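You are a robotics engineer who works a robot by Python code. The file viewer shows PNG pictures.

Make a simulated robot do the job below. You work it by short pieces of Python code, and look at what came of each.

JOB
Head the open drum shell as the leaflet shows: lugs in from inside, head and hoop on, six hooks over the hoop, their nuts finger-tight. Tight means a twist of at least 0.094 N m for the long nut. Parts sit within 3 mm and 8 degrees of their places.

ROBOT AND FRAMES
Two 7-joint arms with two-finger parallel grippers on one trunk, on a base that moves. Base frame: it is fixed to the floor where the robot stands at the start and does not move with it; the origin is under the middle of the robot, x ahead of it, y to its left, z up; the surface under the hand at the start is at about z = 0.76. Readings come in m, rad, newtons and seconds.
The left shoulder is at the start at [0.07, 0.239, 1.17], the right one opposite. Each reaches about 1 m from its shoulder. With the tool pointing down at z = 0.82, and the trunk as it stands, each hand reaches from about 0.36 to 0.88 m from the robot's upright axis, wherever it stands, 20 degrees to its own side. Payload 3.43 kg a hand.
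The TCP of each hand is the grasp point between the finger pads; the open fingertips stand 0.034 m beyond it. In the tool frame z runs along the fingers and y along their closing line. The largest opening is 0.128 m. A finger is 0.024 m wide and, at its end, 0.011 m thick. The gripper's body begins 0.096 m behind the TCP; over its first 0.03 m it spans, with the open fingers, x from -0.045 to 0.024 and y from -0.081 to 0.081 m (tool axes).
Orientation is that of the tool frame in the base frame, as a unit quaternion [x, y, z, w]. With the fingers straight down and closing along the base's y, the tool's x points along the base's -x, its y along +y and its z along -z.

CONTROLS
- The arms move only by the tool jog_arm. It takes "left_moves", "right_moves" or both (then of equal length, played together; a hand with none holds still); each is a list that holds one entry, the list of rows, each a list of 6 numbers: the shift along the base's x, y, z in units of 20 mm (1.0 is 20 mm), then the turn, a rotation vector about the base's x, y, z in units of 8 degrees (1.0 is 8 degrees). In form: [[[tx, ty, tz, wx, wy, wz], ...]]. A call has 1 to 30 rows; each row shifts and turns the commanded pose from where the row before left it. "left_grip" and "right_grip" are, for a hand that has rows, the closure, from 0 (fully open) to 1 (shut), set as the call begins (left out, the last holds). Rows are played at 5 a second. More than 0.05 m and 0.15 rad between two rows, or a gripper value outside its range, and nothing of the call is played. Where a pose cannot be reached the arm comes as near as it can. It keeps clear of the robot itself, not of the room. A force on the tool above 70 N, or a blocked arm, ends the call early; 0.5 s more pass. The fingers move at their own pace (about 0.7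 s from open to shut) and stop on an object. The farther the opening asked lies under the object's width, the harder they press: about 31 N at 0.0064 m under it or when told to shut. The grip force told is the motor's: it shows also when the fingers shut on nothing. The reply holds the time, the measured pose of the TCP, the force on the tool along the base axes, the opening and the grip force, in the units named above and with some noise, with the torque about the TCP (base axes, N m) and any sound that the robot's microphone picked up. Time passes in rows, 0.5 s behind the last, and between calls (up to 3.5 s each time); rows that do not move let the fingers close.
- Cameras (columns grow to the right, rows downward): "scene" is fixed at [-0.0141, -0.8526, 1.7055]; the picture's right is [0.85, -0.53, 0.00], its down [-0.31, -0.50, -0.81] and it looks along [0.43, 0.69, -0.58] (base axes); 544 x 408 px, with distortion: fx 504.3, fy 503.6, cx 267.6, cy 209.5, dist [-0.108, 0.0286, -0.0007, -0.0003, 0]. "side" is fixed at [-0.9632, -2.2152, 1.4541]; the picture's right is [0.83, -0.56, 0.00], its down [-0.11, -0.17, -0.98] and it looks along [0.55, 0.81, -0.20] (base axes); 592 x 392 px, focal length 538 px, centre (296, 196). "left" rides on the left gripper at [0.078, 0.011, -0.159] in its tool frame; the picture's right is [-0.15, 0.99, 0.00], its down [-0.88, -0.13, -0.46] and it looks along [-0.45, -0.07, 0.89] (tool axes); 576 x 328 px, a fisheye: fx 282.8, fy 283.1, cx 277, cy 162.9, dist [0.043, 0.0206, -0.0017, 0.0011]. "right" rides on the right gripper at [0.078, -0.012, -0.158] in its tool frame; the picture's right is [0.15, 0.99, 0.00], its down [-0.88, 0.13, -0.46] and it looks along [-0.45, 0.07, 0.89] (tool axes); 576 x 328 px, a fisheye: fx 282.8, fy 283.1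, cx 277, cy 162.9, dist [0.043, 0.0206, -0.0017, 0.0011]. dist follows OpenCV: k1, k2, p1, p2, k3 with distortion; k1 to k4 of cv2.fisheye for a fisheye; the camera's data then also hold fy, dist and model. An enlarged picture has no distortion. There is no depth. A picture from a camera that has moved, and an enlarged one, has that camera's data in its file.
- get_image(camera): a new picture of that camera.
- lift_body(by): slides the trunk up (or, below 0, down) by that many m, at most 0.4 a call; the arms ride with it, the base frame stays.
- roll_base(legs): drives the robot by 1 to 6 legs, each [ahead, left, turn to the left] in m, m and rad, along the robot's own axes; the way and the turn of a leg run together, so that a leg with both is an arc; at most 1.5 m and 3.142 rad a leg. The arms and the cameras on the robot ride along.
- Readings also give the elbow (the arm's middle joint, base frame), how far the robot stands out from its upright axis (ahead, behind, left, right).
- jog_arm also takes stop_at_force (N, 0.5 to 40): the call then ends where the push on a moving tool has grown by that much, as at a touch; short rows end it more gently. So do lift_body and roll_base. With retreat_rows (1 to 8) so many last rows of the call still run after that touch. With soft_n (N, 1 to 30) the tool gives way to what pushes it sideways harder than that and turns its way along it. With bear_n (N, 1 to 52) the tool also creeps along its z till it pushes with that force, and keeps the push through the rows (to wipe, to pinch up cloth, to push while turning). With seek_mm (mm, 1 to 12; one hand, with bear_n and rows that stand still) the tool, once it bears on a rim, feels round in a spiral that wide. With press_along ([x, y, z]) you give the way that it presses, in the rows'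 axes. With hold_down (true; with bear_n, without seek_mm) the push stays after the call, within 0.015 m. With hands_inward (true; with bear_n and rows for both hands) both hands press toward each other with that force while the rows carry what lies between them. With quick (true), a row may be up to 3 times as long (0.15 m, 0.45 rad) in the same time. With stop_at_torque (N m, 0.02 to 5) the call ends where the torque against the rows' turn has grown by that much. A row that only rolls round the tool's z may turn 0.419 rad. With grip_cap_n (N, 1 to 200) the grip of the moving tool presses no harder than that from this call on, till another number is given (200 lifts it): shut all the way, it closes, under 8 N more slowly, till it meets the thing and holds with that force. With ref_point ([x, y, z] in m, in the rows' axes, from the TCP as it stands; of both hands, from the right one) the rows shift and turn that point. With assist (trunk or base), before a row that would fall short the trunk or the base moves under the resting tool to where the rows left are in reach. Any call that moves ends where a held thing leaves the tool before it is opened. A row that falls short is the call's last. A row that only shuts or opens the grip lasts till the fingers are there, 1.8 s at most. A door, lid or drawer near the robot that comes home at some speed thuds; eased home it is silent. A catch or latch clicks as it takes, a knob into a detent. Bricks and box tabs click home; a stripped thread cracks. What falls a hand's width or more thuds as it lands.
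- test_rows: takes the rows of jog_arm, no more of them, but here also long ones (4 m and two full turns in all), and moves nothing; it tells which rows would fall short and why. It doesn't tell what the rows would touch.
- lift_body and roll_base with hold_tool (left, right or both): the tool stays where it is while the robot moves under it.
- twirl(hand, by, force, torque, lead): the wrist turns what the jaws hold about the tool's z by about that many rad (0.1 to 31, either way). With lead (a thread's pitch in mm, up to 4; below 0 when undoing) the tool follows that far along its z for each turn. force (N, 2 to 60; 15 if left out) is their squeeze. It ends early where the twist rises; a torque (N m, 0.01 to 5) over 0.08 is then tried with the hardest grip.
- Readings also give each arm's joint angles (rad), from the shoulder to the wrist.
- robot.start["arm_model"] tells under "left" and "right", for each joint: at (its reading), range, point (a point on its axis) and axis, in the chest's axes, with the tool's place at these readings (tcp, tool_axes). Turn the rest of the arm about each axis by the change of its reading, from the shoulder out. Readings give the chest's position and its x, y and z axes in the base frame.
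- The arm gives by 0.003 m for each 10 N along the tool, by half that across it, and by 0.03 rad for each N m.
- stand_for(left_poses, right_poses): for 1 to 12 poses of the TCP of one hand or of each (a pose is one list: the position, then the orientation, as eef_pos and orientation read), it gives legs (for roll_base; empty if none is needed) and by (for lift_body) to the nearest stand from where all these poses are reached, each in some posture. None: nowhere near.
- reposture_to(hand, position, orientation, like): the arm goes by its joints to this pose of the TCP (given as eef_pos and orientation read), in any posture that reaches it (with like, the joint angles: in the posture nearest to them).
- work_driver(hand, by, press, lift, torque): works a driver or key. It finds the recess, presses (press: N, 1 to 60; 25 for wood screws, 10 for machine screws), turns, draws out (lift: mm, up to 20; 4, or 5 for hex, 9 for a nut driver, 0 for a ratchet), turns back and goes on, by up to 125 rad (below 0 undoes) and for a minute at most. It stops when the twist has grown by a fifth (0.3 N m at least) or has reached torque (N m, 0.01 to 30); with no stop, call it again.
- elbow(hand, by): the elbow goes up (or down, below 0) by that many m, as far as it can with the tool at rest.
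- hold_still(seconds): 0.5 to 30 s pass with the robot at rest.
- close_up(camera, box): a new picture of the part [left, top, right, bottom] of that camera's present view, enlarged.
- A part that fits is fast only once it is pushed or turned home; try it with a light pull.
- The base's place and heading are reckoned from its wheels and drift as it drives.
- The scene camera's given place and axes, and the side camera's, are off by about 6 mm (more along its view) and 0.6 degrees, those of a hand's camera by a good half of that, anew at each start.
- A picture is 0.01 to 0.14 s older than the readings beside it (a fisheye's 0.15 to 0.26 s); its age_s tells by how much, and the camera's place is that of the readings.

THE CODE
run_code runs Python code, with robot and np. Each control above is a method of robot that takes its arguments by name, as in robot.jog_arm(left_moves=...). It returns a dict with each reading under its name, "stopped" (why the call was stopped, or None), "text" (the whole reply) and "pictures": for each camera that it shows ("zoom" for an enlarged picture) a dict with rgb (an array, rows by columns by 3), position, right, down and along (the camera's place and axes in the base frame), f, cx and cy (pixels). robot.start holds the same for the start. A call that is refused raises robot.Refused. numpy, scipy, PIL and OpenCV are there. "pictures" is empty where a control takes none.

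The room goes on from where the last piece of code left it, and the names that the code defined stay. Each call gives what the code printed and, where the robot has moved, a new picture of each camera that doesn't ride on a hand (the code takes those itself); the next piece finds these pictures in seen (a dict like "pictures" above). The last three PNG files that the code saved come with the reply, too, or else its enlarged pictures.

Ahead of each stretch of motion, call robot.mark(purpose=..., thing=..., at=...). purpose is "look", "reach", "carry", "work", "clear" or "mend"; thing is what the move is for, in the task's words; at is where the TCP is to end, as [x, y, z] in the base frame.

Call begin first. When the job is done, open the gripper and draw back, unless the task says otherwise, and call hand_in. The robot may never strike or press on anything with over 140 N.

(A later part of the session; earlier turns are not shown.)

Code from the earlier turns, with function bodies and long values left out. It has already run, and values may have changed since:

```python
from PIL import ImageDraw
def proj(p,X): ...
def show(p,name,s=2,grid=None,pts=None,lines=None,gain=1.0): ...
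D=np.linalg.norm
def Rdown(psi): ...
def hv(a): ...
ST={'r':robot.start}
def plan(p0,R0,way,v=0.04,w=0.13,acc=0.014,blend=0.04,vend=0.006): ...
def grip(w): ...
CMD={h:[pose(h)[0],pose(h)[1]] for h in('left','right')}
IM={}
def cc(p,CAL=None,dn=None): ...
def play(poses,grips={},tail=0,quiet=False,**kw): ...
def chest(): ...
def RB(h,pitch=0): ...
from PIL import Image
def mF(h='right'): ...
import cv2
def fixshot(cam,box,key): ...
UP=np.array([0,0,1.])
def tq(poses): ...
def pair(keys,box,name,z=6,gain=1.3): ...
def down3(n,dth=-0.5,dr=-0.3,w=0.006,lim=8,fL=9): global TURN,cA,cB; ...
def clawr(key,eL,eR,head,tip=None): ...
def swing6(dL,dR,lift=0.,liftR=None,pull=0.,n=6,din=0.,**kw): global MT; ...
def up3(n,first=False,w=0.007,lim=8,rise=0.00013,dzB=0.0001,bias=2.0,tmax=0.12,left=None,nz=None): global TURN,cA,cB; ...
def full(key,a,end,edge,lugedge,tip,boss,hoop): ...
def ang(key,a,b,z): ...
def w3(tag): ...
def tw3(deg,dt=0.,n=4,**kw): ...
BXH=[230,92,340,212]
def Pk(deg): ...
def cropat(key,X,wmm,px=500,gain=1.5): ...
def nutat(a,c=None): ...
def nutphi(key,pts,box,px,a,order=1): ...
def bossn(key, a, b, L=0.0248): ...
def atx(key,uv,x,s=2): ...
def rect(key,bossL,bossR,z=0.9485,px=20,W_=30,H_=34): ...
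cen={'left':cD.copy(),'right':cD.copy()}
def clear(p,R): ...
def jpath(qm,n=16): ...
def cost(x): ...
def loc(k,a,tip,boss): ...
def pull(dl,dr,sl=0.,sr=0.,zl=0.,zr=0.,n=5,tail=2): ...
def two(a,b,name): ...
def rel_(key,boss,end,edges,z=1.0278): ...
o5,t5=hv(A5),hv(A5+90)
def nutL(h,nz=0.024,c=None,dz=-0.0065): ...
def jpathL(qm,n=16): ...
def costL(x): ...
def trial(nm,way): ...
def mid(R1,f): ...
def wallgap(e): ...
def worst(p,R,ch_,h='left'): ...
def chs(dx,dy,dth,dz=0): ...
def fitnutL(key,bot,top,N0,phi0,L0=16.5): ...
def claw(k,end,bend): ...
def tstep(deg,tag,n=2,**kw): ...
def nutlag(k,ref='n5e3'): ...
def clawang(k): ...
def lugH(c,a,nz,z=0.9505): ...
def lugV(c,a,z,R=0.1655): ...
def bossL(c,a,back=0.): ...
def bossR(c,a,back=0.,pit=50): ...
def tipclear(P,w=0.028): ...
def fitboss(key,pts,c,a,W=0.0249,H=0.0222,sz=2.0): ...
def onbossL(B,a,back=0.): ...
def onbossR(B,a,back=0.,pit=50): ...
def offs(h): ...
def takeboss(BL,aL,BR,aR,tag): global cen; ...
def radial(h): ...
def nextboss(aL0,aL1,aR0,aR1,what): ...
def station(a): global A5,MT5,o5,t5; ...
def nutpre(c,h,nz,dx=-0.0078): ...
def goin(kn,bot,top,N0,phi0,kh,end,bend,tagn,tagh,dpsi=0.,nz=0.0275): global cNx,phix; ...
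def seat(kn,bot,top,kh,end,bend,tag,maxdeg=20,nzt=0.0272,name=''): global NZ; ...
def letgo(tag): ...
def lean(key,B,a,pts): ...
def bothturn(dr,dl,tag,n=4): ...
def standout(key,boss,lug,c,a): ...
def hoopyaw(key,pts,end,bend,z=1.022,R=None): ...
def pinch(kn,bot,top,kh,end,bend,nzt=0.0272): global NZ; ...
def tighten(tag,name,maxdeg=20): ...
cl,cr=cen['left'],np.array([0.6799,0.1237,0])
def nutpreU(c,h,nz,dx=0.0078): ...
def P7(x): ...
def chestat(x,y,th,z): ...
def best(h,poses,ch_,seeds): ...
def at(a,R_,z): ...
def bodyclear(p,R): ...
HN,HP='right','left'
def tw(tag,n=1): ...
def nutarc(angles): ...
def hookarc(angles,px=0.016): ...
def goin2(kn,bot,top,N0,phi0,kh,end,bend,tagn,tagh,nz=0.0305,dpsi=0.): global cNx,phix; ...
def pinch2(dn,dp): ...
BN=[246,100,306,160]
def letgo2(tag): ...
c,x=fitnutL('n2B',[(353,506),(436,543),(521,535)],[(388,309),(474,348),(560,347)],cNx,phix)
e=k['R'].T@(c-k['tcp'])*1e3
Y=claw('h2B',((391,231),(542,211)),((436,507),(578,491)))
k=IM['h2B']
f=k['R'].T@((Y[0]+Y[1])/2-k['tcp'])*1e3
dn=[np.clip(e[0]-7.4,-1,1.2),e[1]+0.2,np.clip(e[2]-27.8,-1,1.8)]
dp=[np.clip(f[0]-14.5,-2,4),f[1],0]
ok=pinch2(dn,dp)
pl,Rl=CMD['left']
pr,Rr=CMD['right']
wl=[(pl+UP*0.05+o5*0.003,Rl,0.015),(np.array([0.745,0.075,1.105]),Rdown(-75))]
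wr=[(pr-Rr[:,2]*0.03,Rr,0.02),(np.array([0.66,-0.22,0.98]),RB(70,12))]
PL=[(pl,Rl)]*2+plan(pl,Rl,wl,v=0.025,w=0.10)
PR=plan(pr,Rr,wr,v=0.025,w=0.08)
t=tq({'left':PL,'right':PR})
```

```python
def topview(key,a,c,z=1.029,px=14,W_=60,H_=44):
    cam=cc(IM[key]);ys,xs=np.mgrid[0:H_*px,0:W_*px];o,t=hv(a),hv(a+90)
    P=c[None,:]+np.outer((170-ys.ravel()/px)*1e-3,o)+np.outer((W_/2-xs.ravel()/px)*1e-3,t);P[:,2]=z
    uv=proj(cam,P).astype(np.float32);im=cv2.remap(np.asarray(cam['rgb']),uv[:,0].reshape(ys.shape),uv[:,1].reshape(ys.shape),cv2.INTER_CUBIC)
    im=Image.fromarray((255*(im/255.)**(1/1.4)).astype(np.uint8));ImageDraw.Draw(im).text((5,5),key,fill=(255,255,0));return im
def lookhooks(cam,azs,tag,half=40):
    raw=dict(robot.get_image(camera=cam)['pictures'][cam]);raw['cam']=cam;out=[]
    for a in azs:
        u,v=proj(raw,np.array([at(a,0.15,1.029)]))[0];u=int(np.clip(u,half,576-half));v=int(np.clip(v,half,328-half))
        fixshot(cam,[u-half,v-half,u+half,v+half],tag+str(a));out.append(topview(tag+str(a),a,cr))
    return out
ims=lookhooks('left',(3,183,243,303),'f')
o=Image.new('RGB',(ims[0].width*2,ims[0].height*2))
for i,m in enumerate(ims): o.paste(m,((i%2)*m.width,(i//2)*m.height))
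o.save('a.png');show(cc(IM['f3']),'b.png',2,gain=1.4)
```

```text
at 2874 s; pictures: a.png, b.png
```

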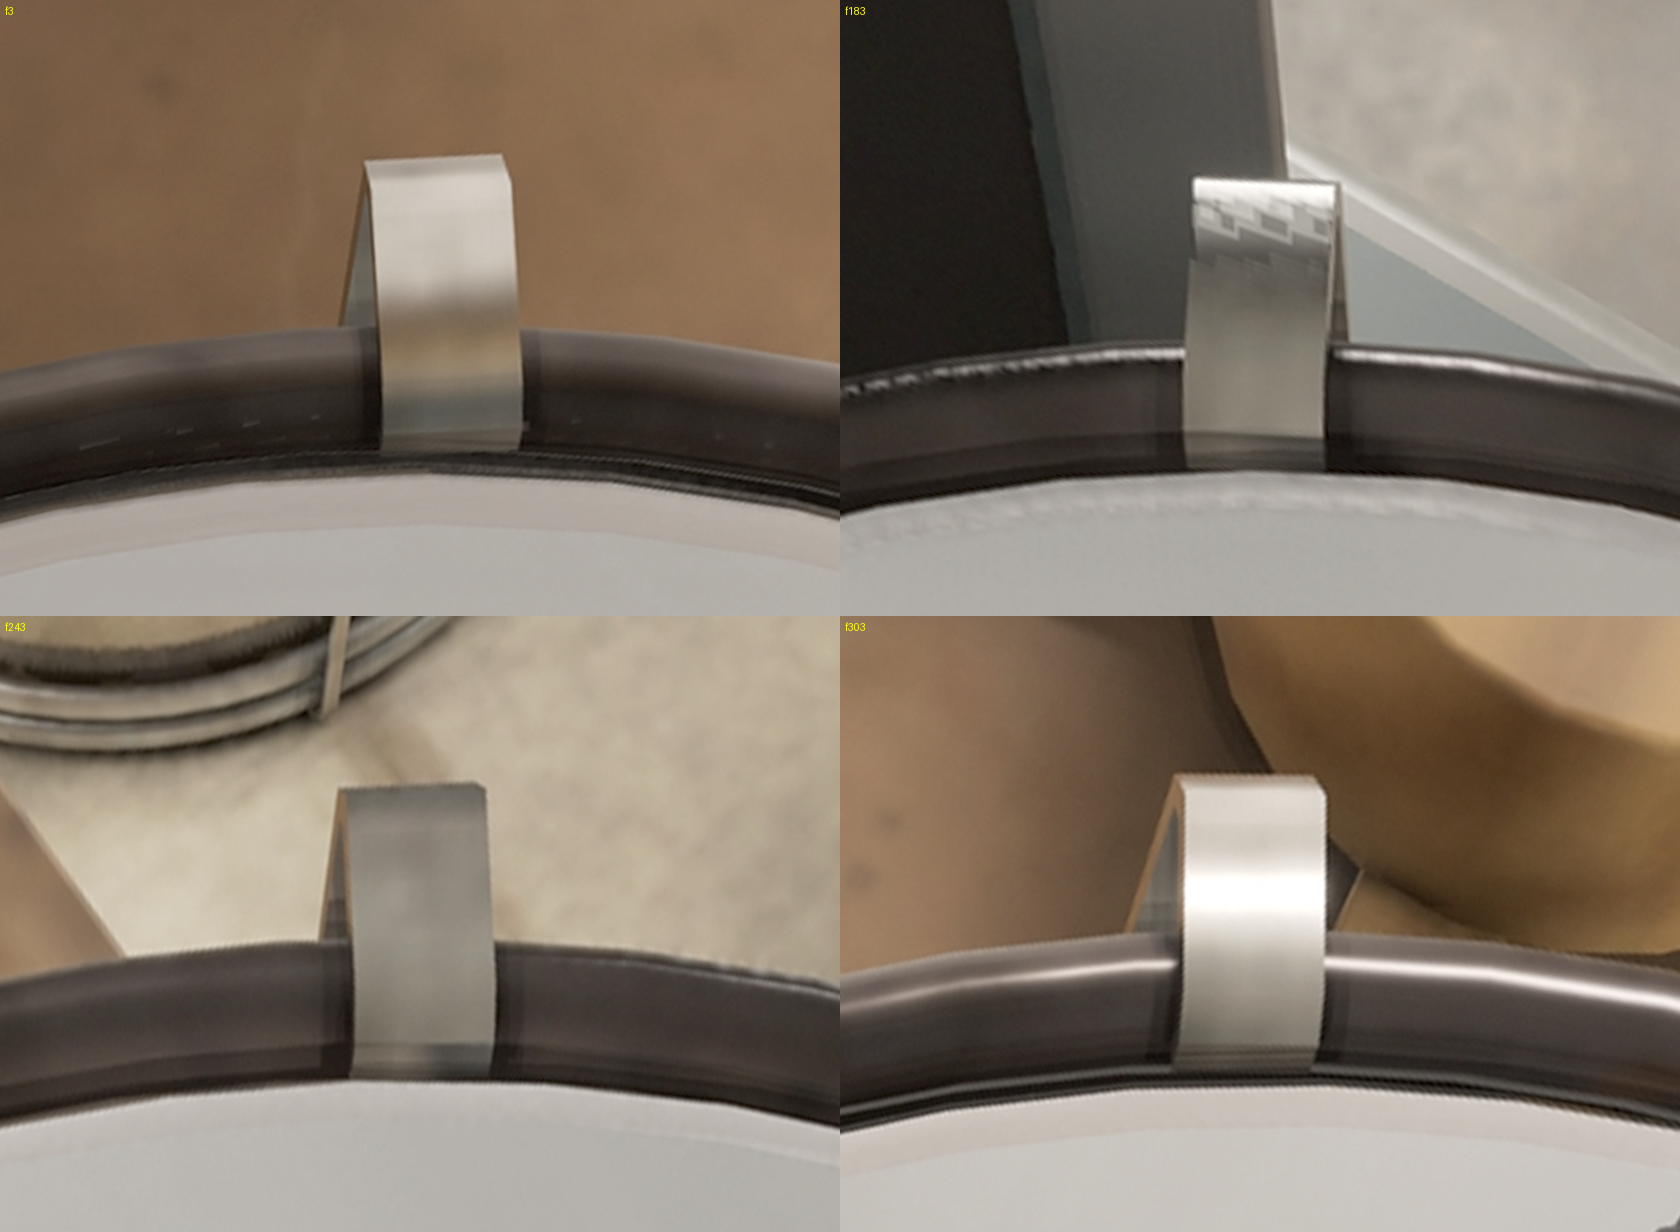

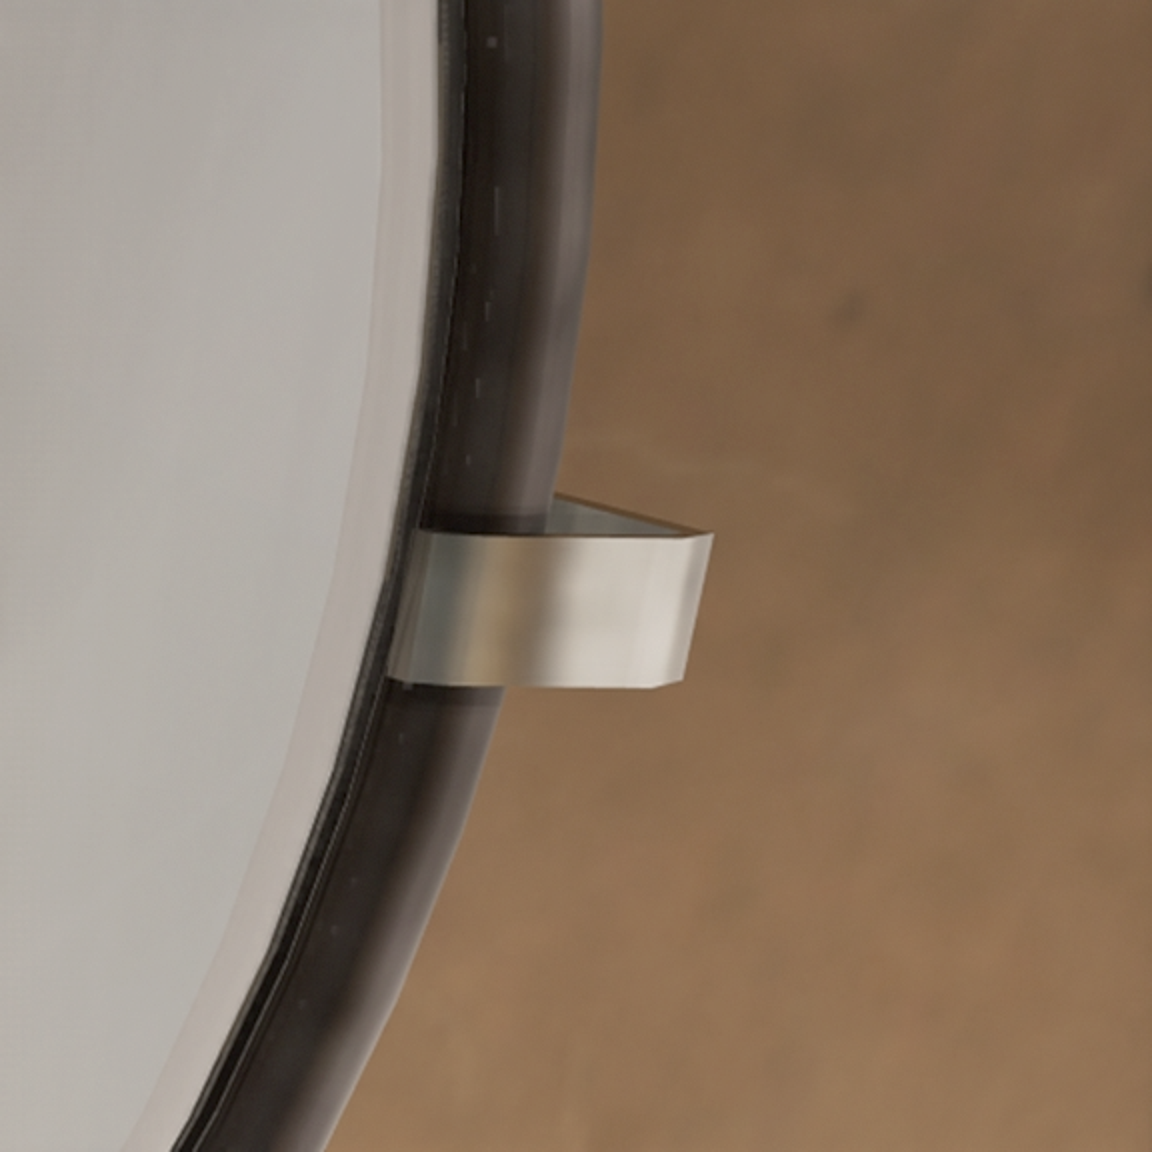

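```python
ims=[topview('q3b',123,cen['right']),topview('f3',3,cr),topview('h3B',123,cen['right']),topview('h6E',183,cr)]
o=Image.new('RGB',(ims[0].width*2,ims[0].height*2))
for i,m in enumerate(ims): o.paste(m,((i%2)*m.width,(i//2)*m.height))
o.save('a.png')
hoopyaw('f3',[(603,10),(596,230),(580,370),(556,490),(503,690),(465,840),(400,1000),(327,1145)],((399,679),(431,532)),((683,680),(714,533)))
show(cc(IM['q3b']),'b.png',2,gain=1.4)
```

```text
f3 end w 9.9 tool [32.  86.8 81.1] normal 3.4
f3 bend w 9.9 tool [ 29.1 106.4  80.4] normal 6.1
   axis 7.0 psi -74.5
f3 centre [0.6791 0.122 ] R 0.1507 cost 19.0 az of bend 3.3 yaw by axis 3.8 by edges 1.5 end at R 140.2
at 2874 s; pictures: a.png, b.png
```

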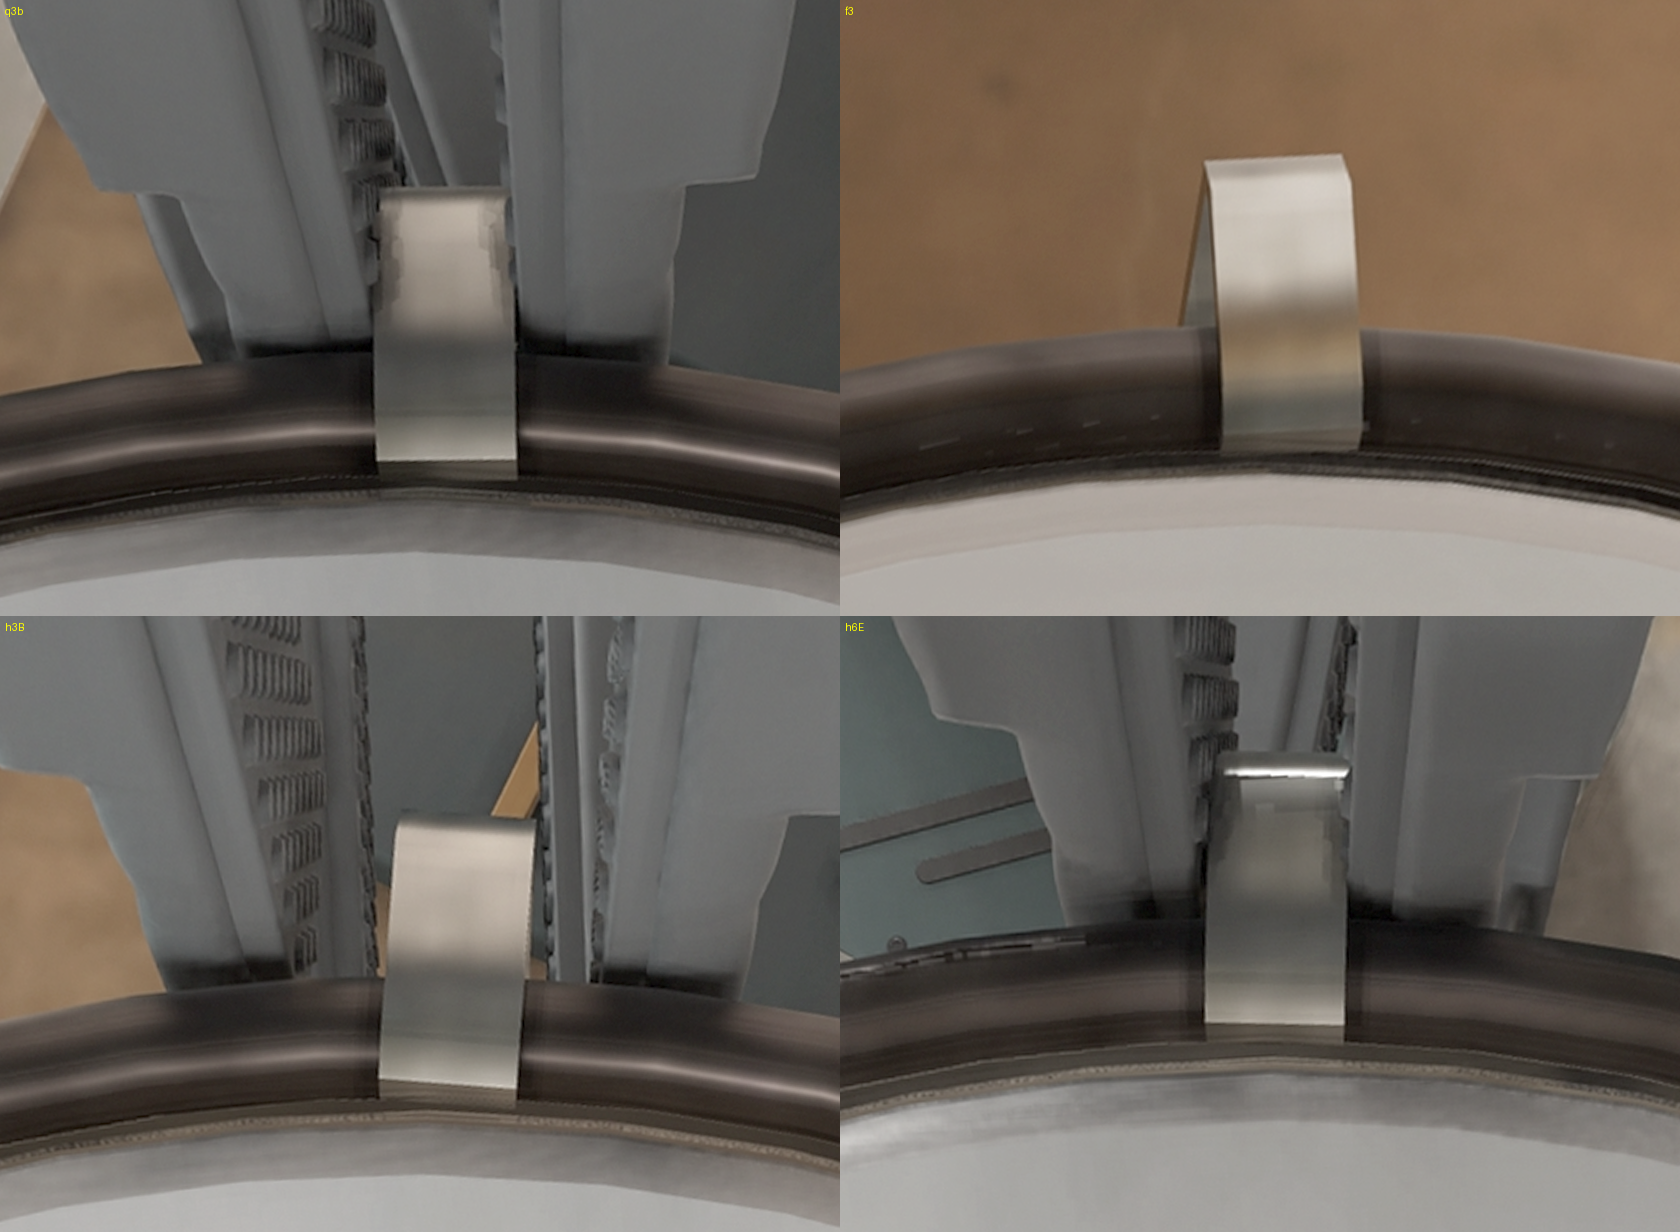

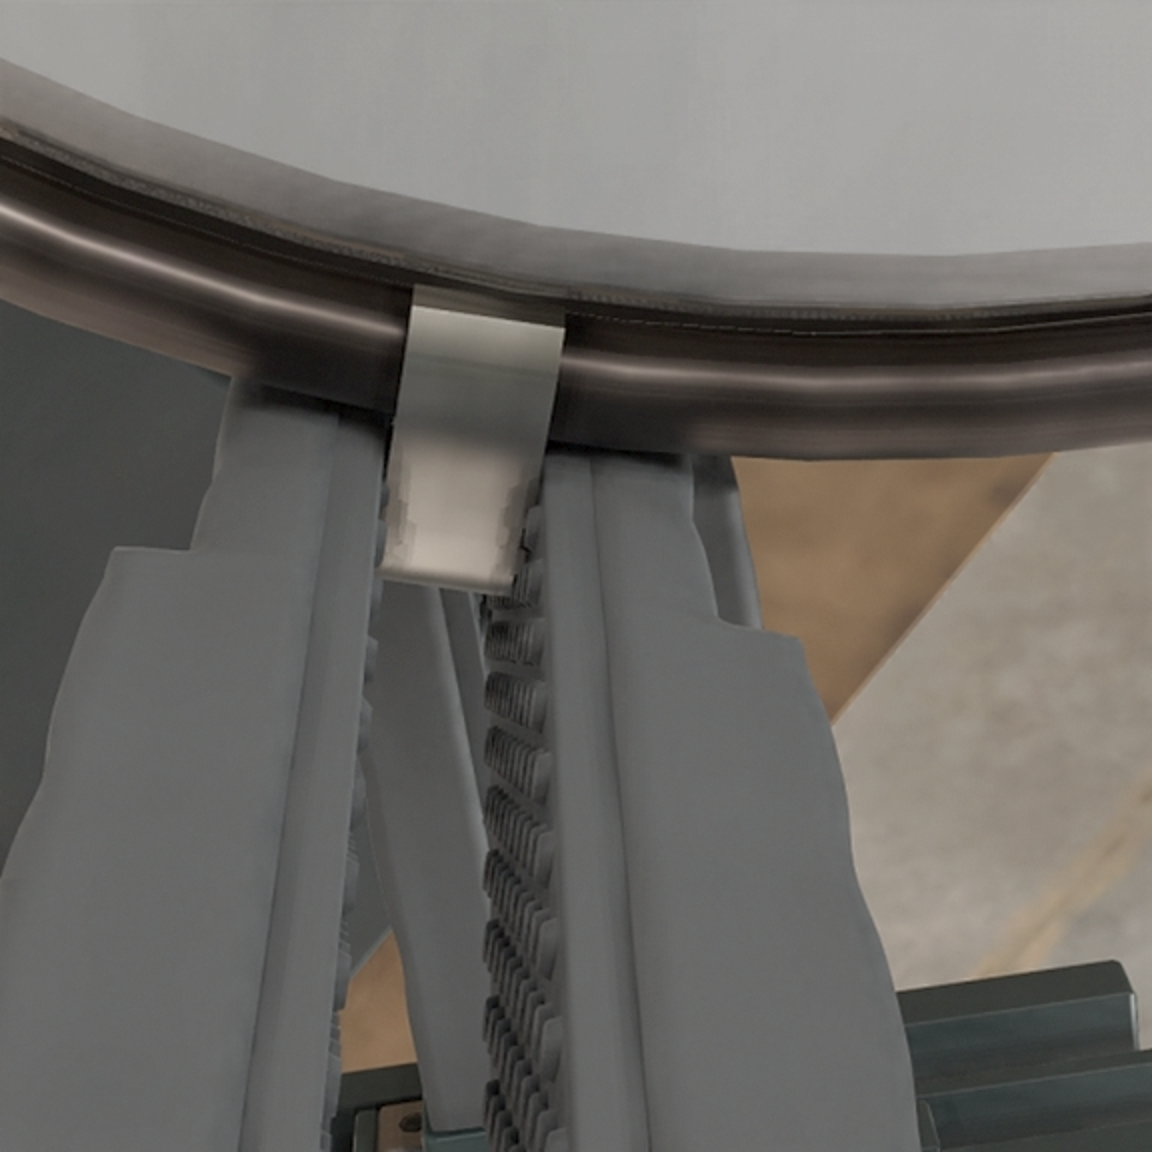

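```python
pl,Rl=CMD['left']
g=(np.array([0.672,0.205,1.115]),Rdown(-85));fin=(np.array([0.46,0.27,1.13]),Rdown(-85))
PL=plan(pl,Rl,[g],v=0.03,w=0.10);P2=plan(*g,[fin],v=0.04,w=0.1)
q0l=np.array(ST['r']['left_joint angles']);wg=min(worst(*x,chest())[0] for x in PL+P2)
t=tq({'left':PL+P2});print(t,wg,tipclear(PL+P2,0.035))
if t.startswith('every') and wg>0.06:
    robot.mark(purpose='clear',thing='drum',at=list(map(float,fin[0])))
    r=play({'left':PL},tail=1);print(r['left_elbow'])
    ims=lookhooks('left',(63,123,3,183),'g',half=46)
    o=Image.new('RGB',(ims[0].width*2,ims[0].height*2))
    for i,m in enumerate(ims): o.paste(m,((i%2)*m.width,(i//2)*m.height))
    o.save('a.png');show(cc(IM['g63']),'b.png',1.5,gain=1.4);show(cc(IM['g123']),'c.png',1.5,gain=1.4)
```

```text
every row is in reach 0.16492976358814226 0.04091275319455767
l t 2875.4 p [0.6708 0.2049 1.1168] psi -84.6 F [-0.7, -0.2, 0.0] T [-0.01, 0.0, -0.01] w 0.0402 0.2 err [-1.2 -0.1  1.8] [-0.1 -0.2  0.4] rows 8
  >> stops so far: 3
[0.4344, 0.4462, 1.2972]
at 2875 s; pictures: scene, side, a.png, b.png, c.png
```

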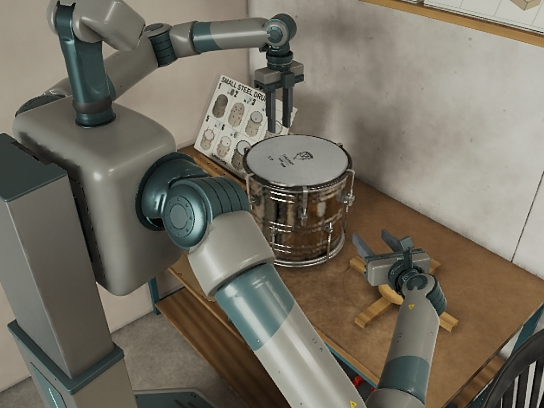

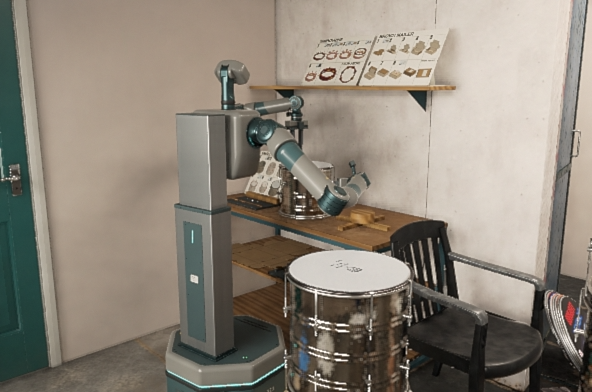

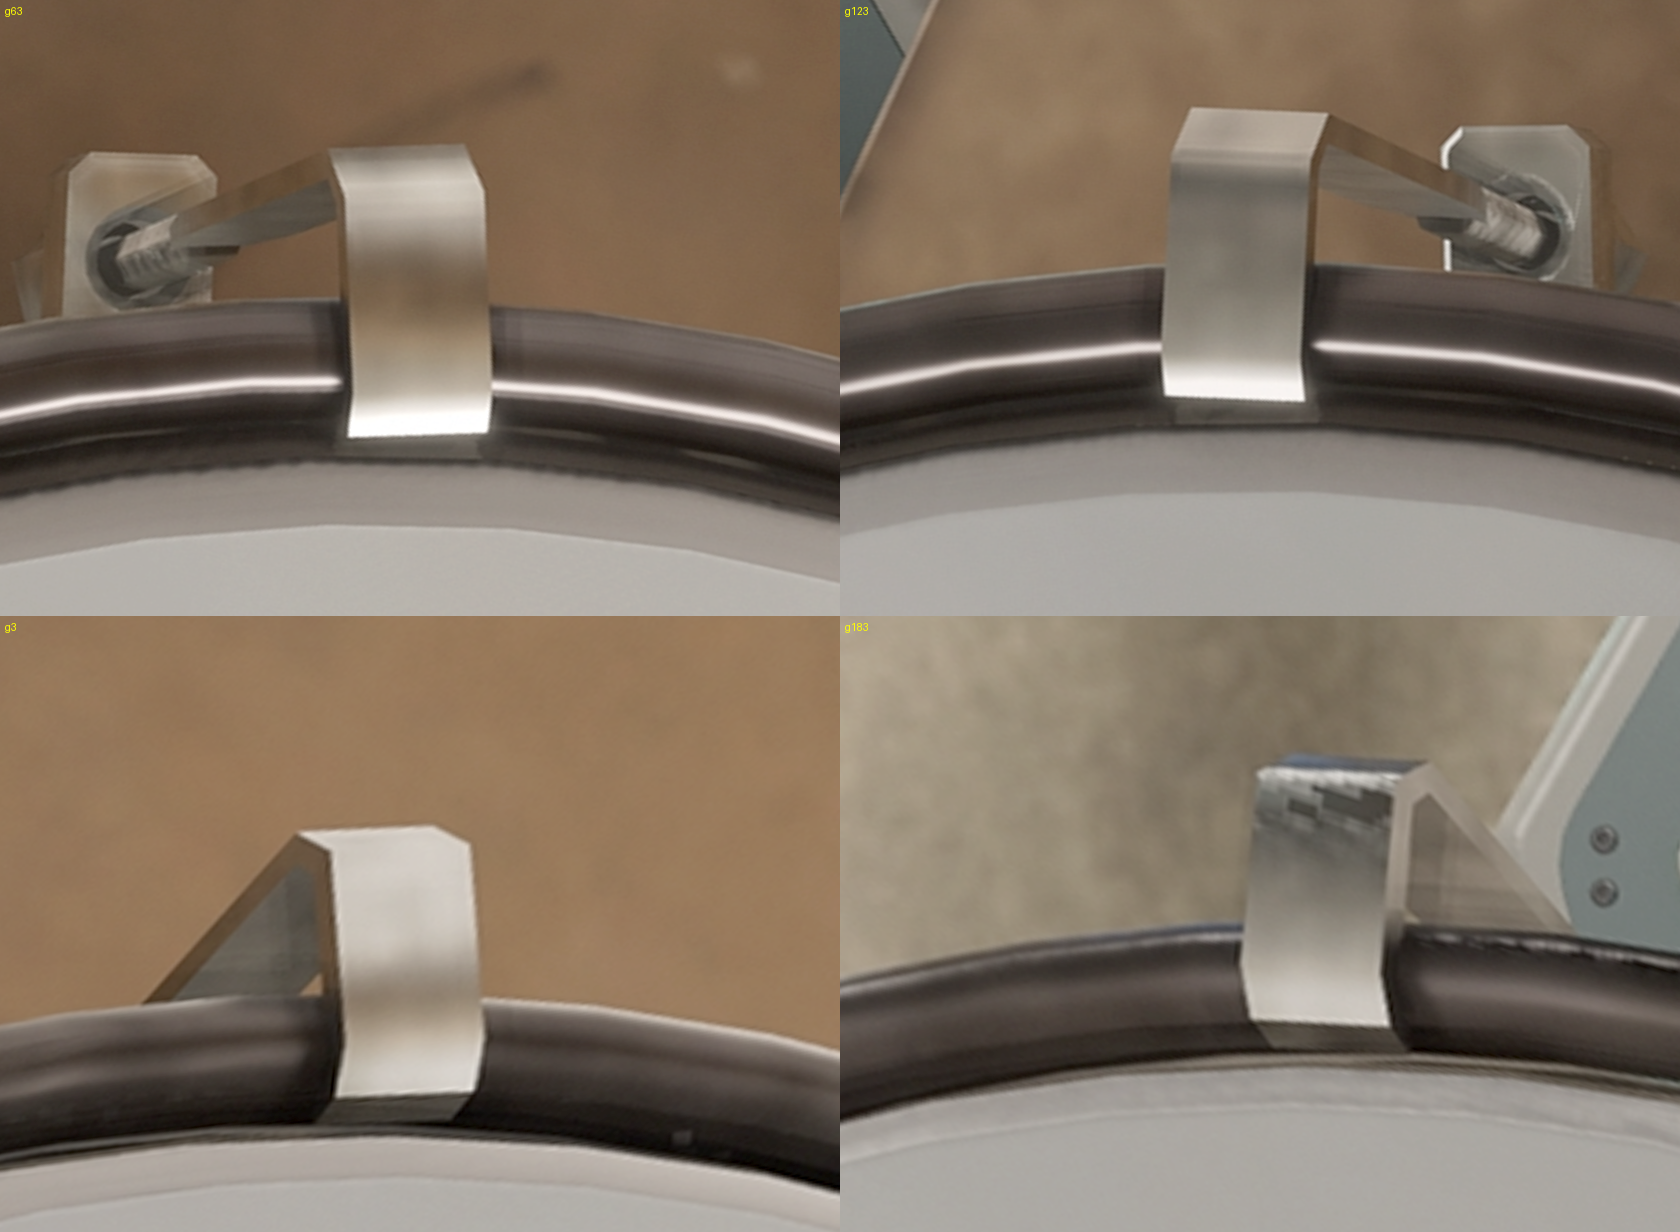

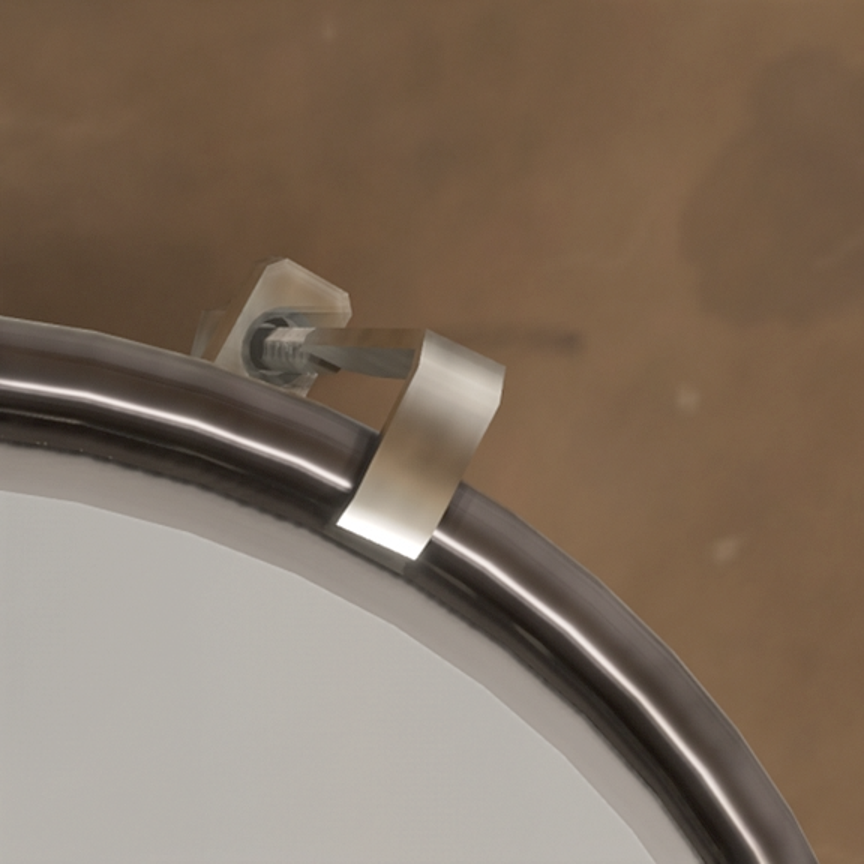

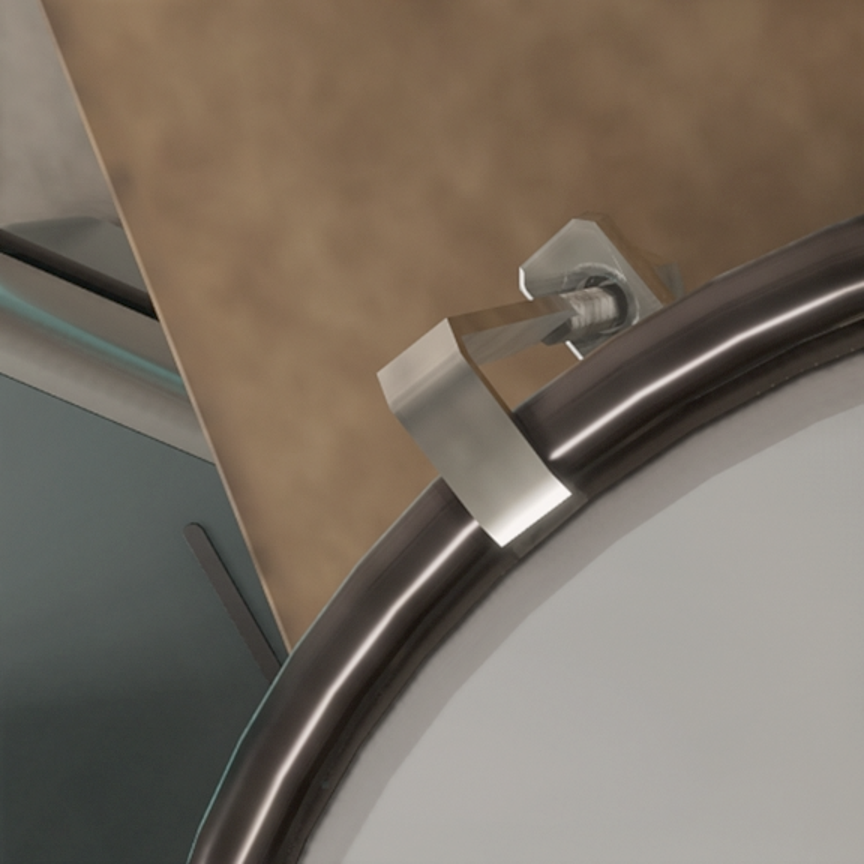

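```python
pl,Rl=CMD['left'];pr,Rr=CMD['right']
finR=(np.array([0.56,-0.27,1.0]),RB(60,15))
PL=plan(pl,Rl,[fin],v=0.04,w=0.1);PR=plan(pr,Rr,[finR],v=0.025,w=0.08)
t=tq({'left':PL,'right':PR});print(t)
if t.startswith('every'):
    robot.mark(purpose='clear',thing='drum',at=list(map(float,fin[0])))
    r=play({'left':PL,'right':PR},tail=1);print(r['left_elbow'],r['right_elbow'],wallgap(r['left_elbow']))
    now=robot.get_image(camera='scene')['pictures']['scene']['rgb'];st=robot.start['pictures']['scene']['rgb']
    Image.fromarray(np.hstack([np.asarray(st),np.asarray(now)])).resize((1741,653),Image.BICUBIC).save('a.png')
    fixshot('scene',[232,122,372,277],'end');show(cc(IM['end']),'b.png',2.2,gain=1.2)
    raw=dict(robot.get_image(camera='right')['pictures']['right']);raw['cam']='right';u,v=proj(raw,np.array([[*cr[:2],0.93]]))[0];print(u,v)
    fixshot('right',[int(max(0,u-110)),int(max(0,v-80)),int(min(576,u+110)),int(min(328,v+100))],'endR');show(cc(IM['endR']),'c.png',2,gain=1.2)
```

```text
every row is in reach
l t 2878.3 p [0.4573 0.2707 1.1326] psi -84.6 F [0.7, 0.8, -0.5] T [0.0, 0.0, 0.01] w 0.0402 0.0 err [-2.7  0.7  2.6] [ 0.1 -0.2  0.4] rows 9
r t 2878.3 p [ 0.5597 -0.2687  0.9998] psi -119.1 F [-0.3, -0.7, 0.1] T [0.01, -0.03, 0.0] w 0.0601 0.1 err [-0.3  1.3 -0.2] [-0.3 -0.1  0.1] rows 9
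  >> stops so far: 3
[0.3062, 0.5655, 1.2971] [0.1475, -0.631, 1.0576] 0.16230599999999995
233.2542019359104 42.48129932590655
at 2878 s; pictures: scene, side, a.png, b.png, c.png
```

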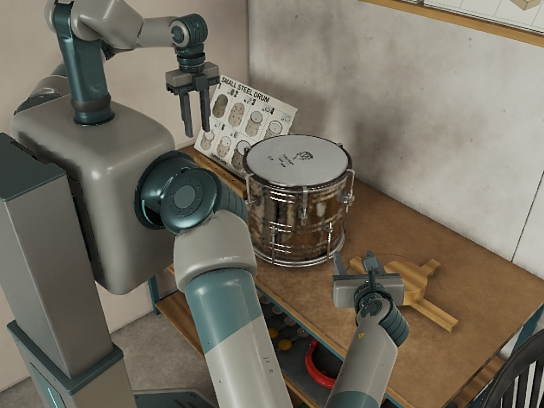

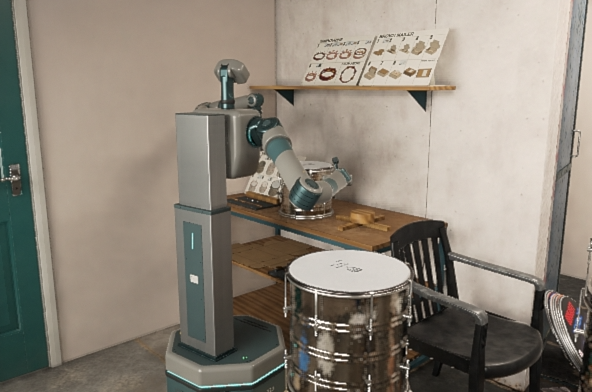

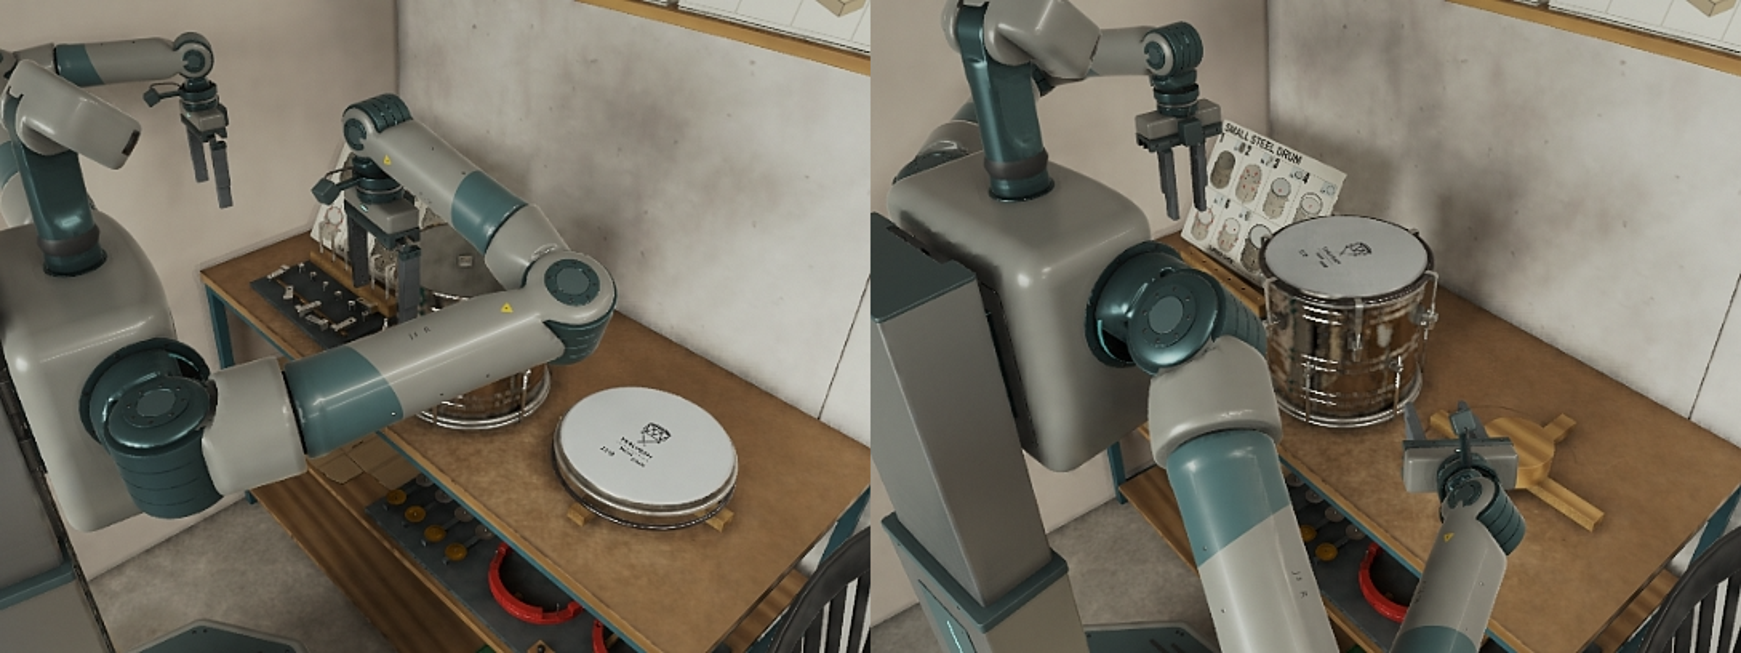

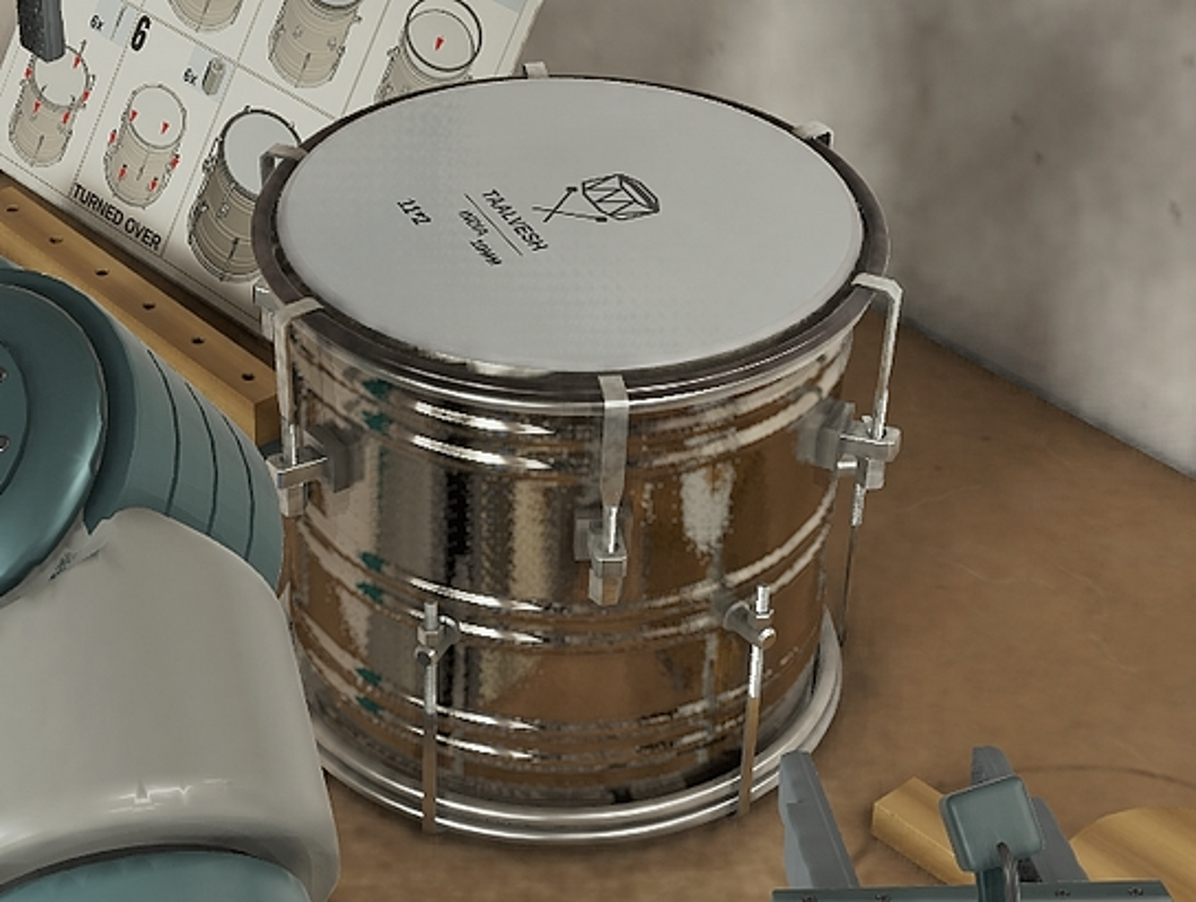

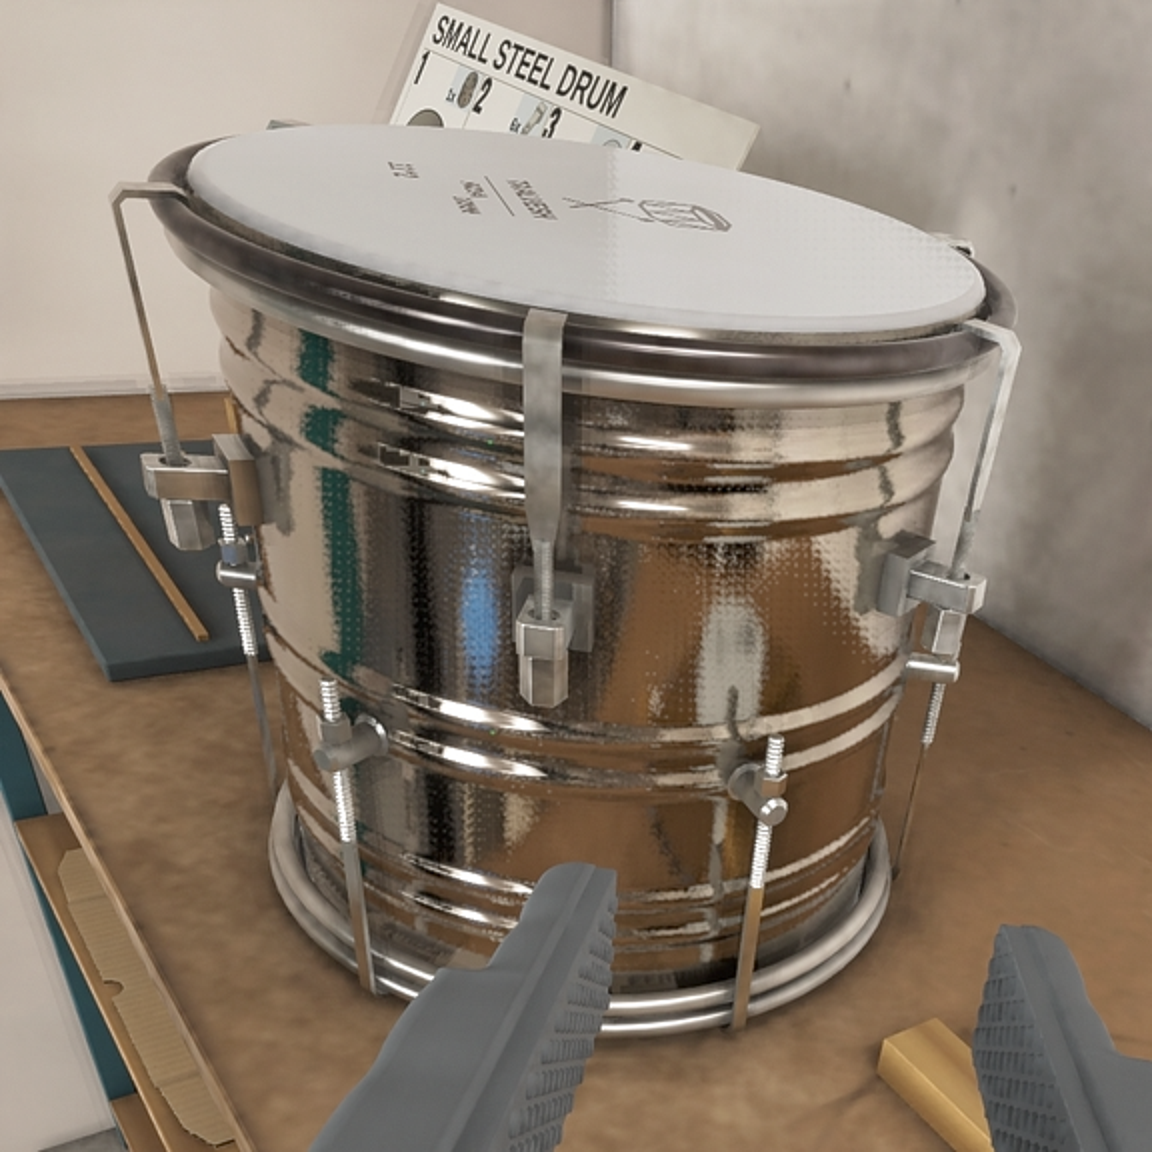

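Request:
hand_in()

```text
Handed in.
```

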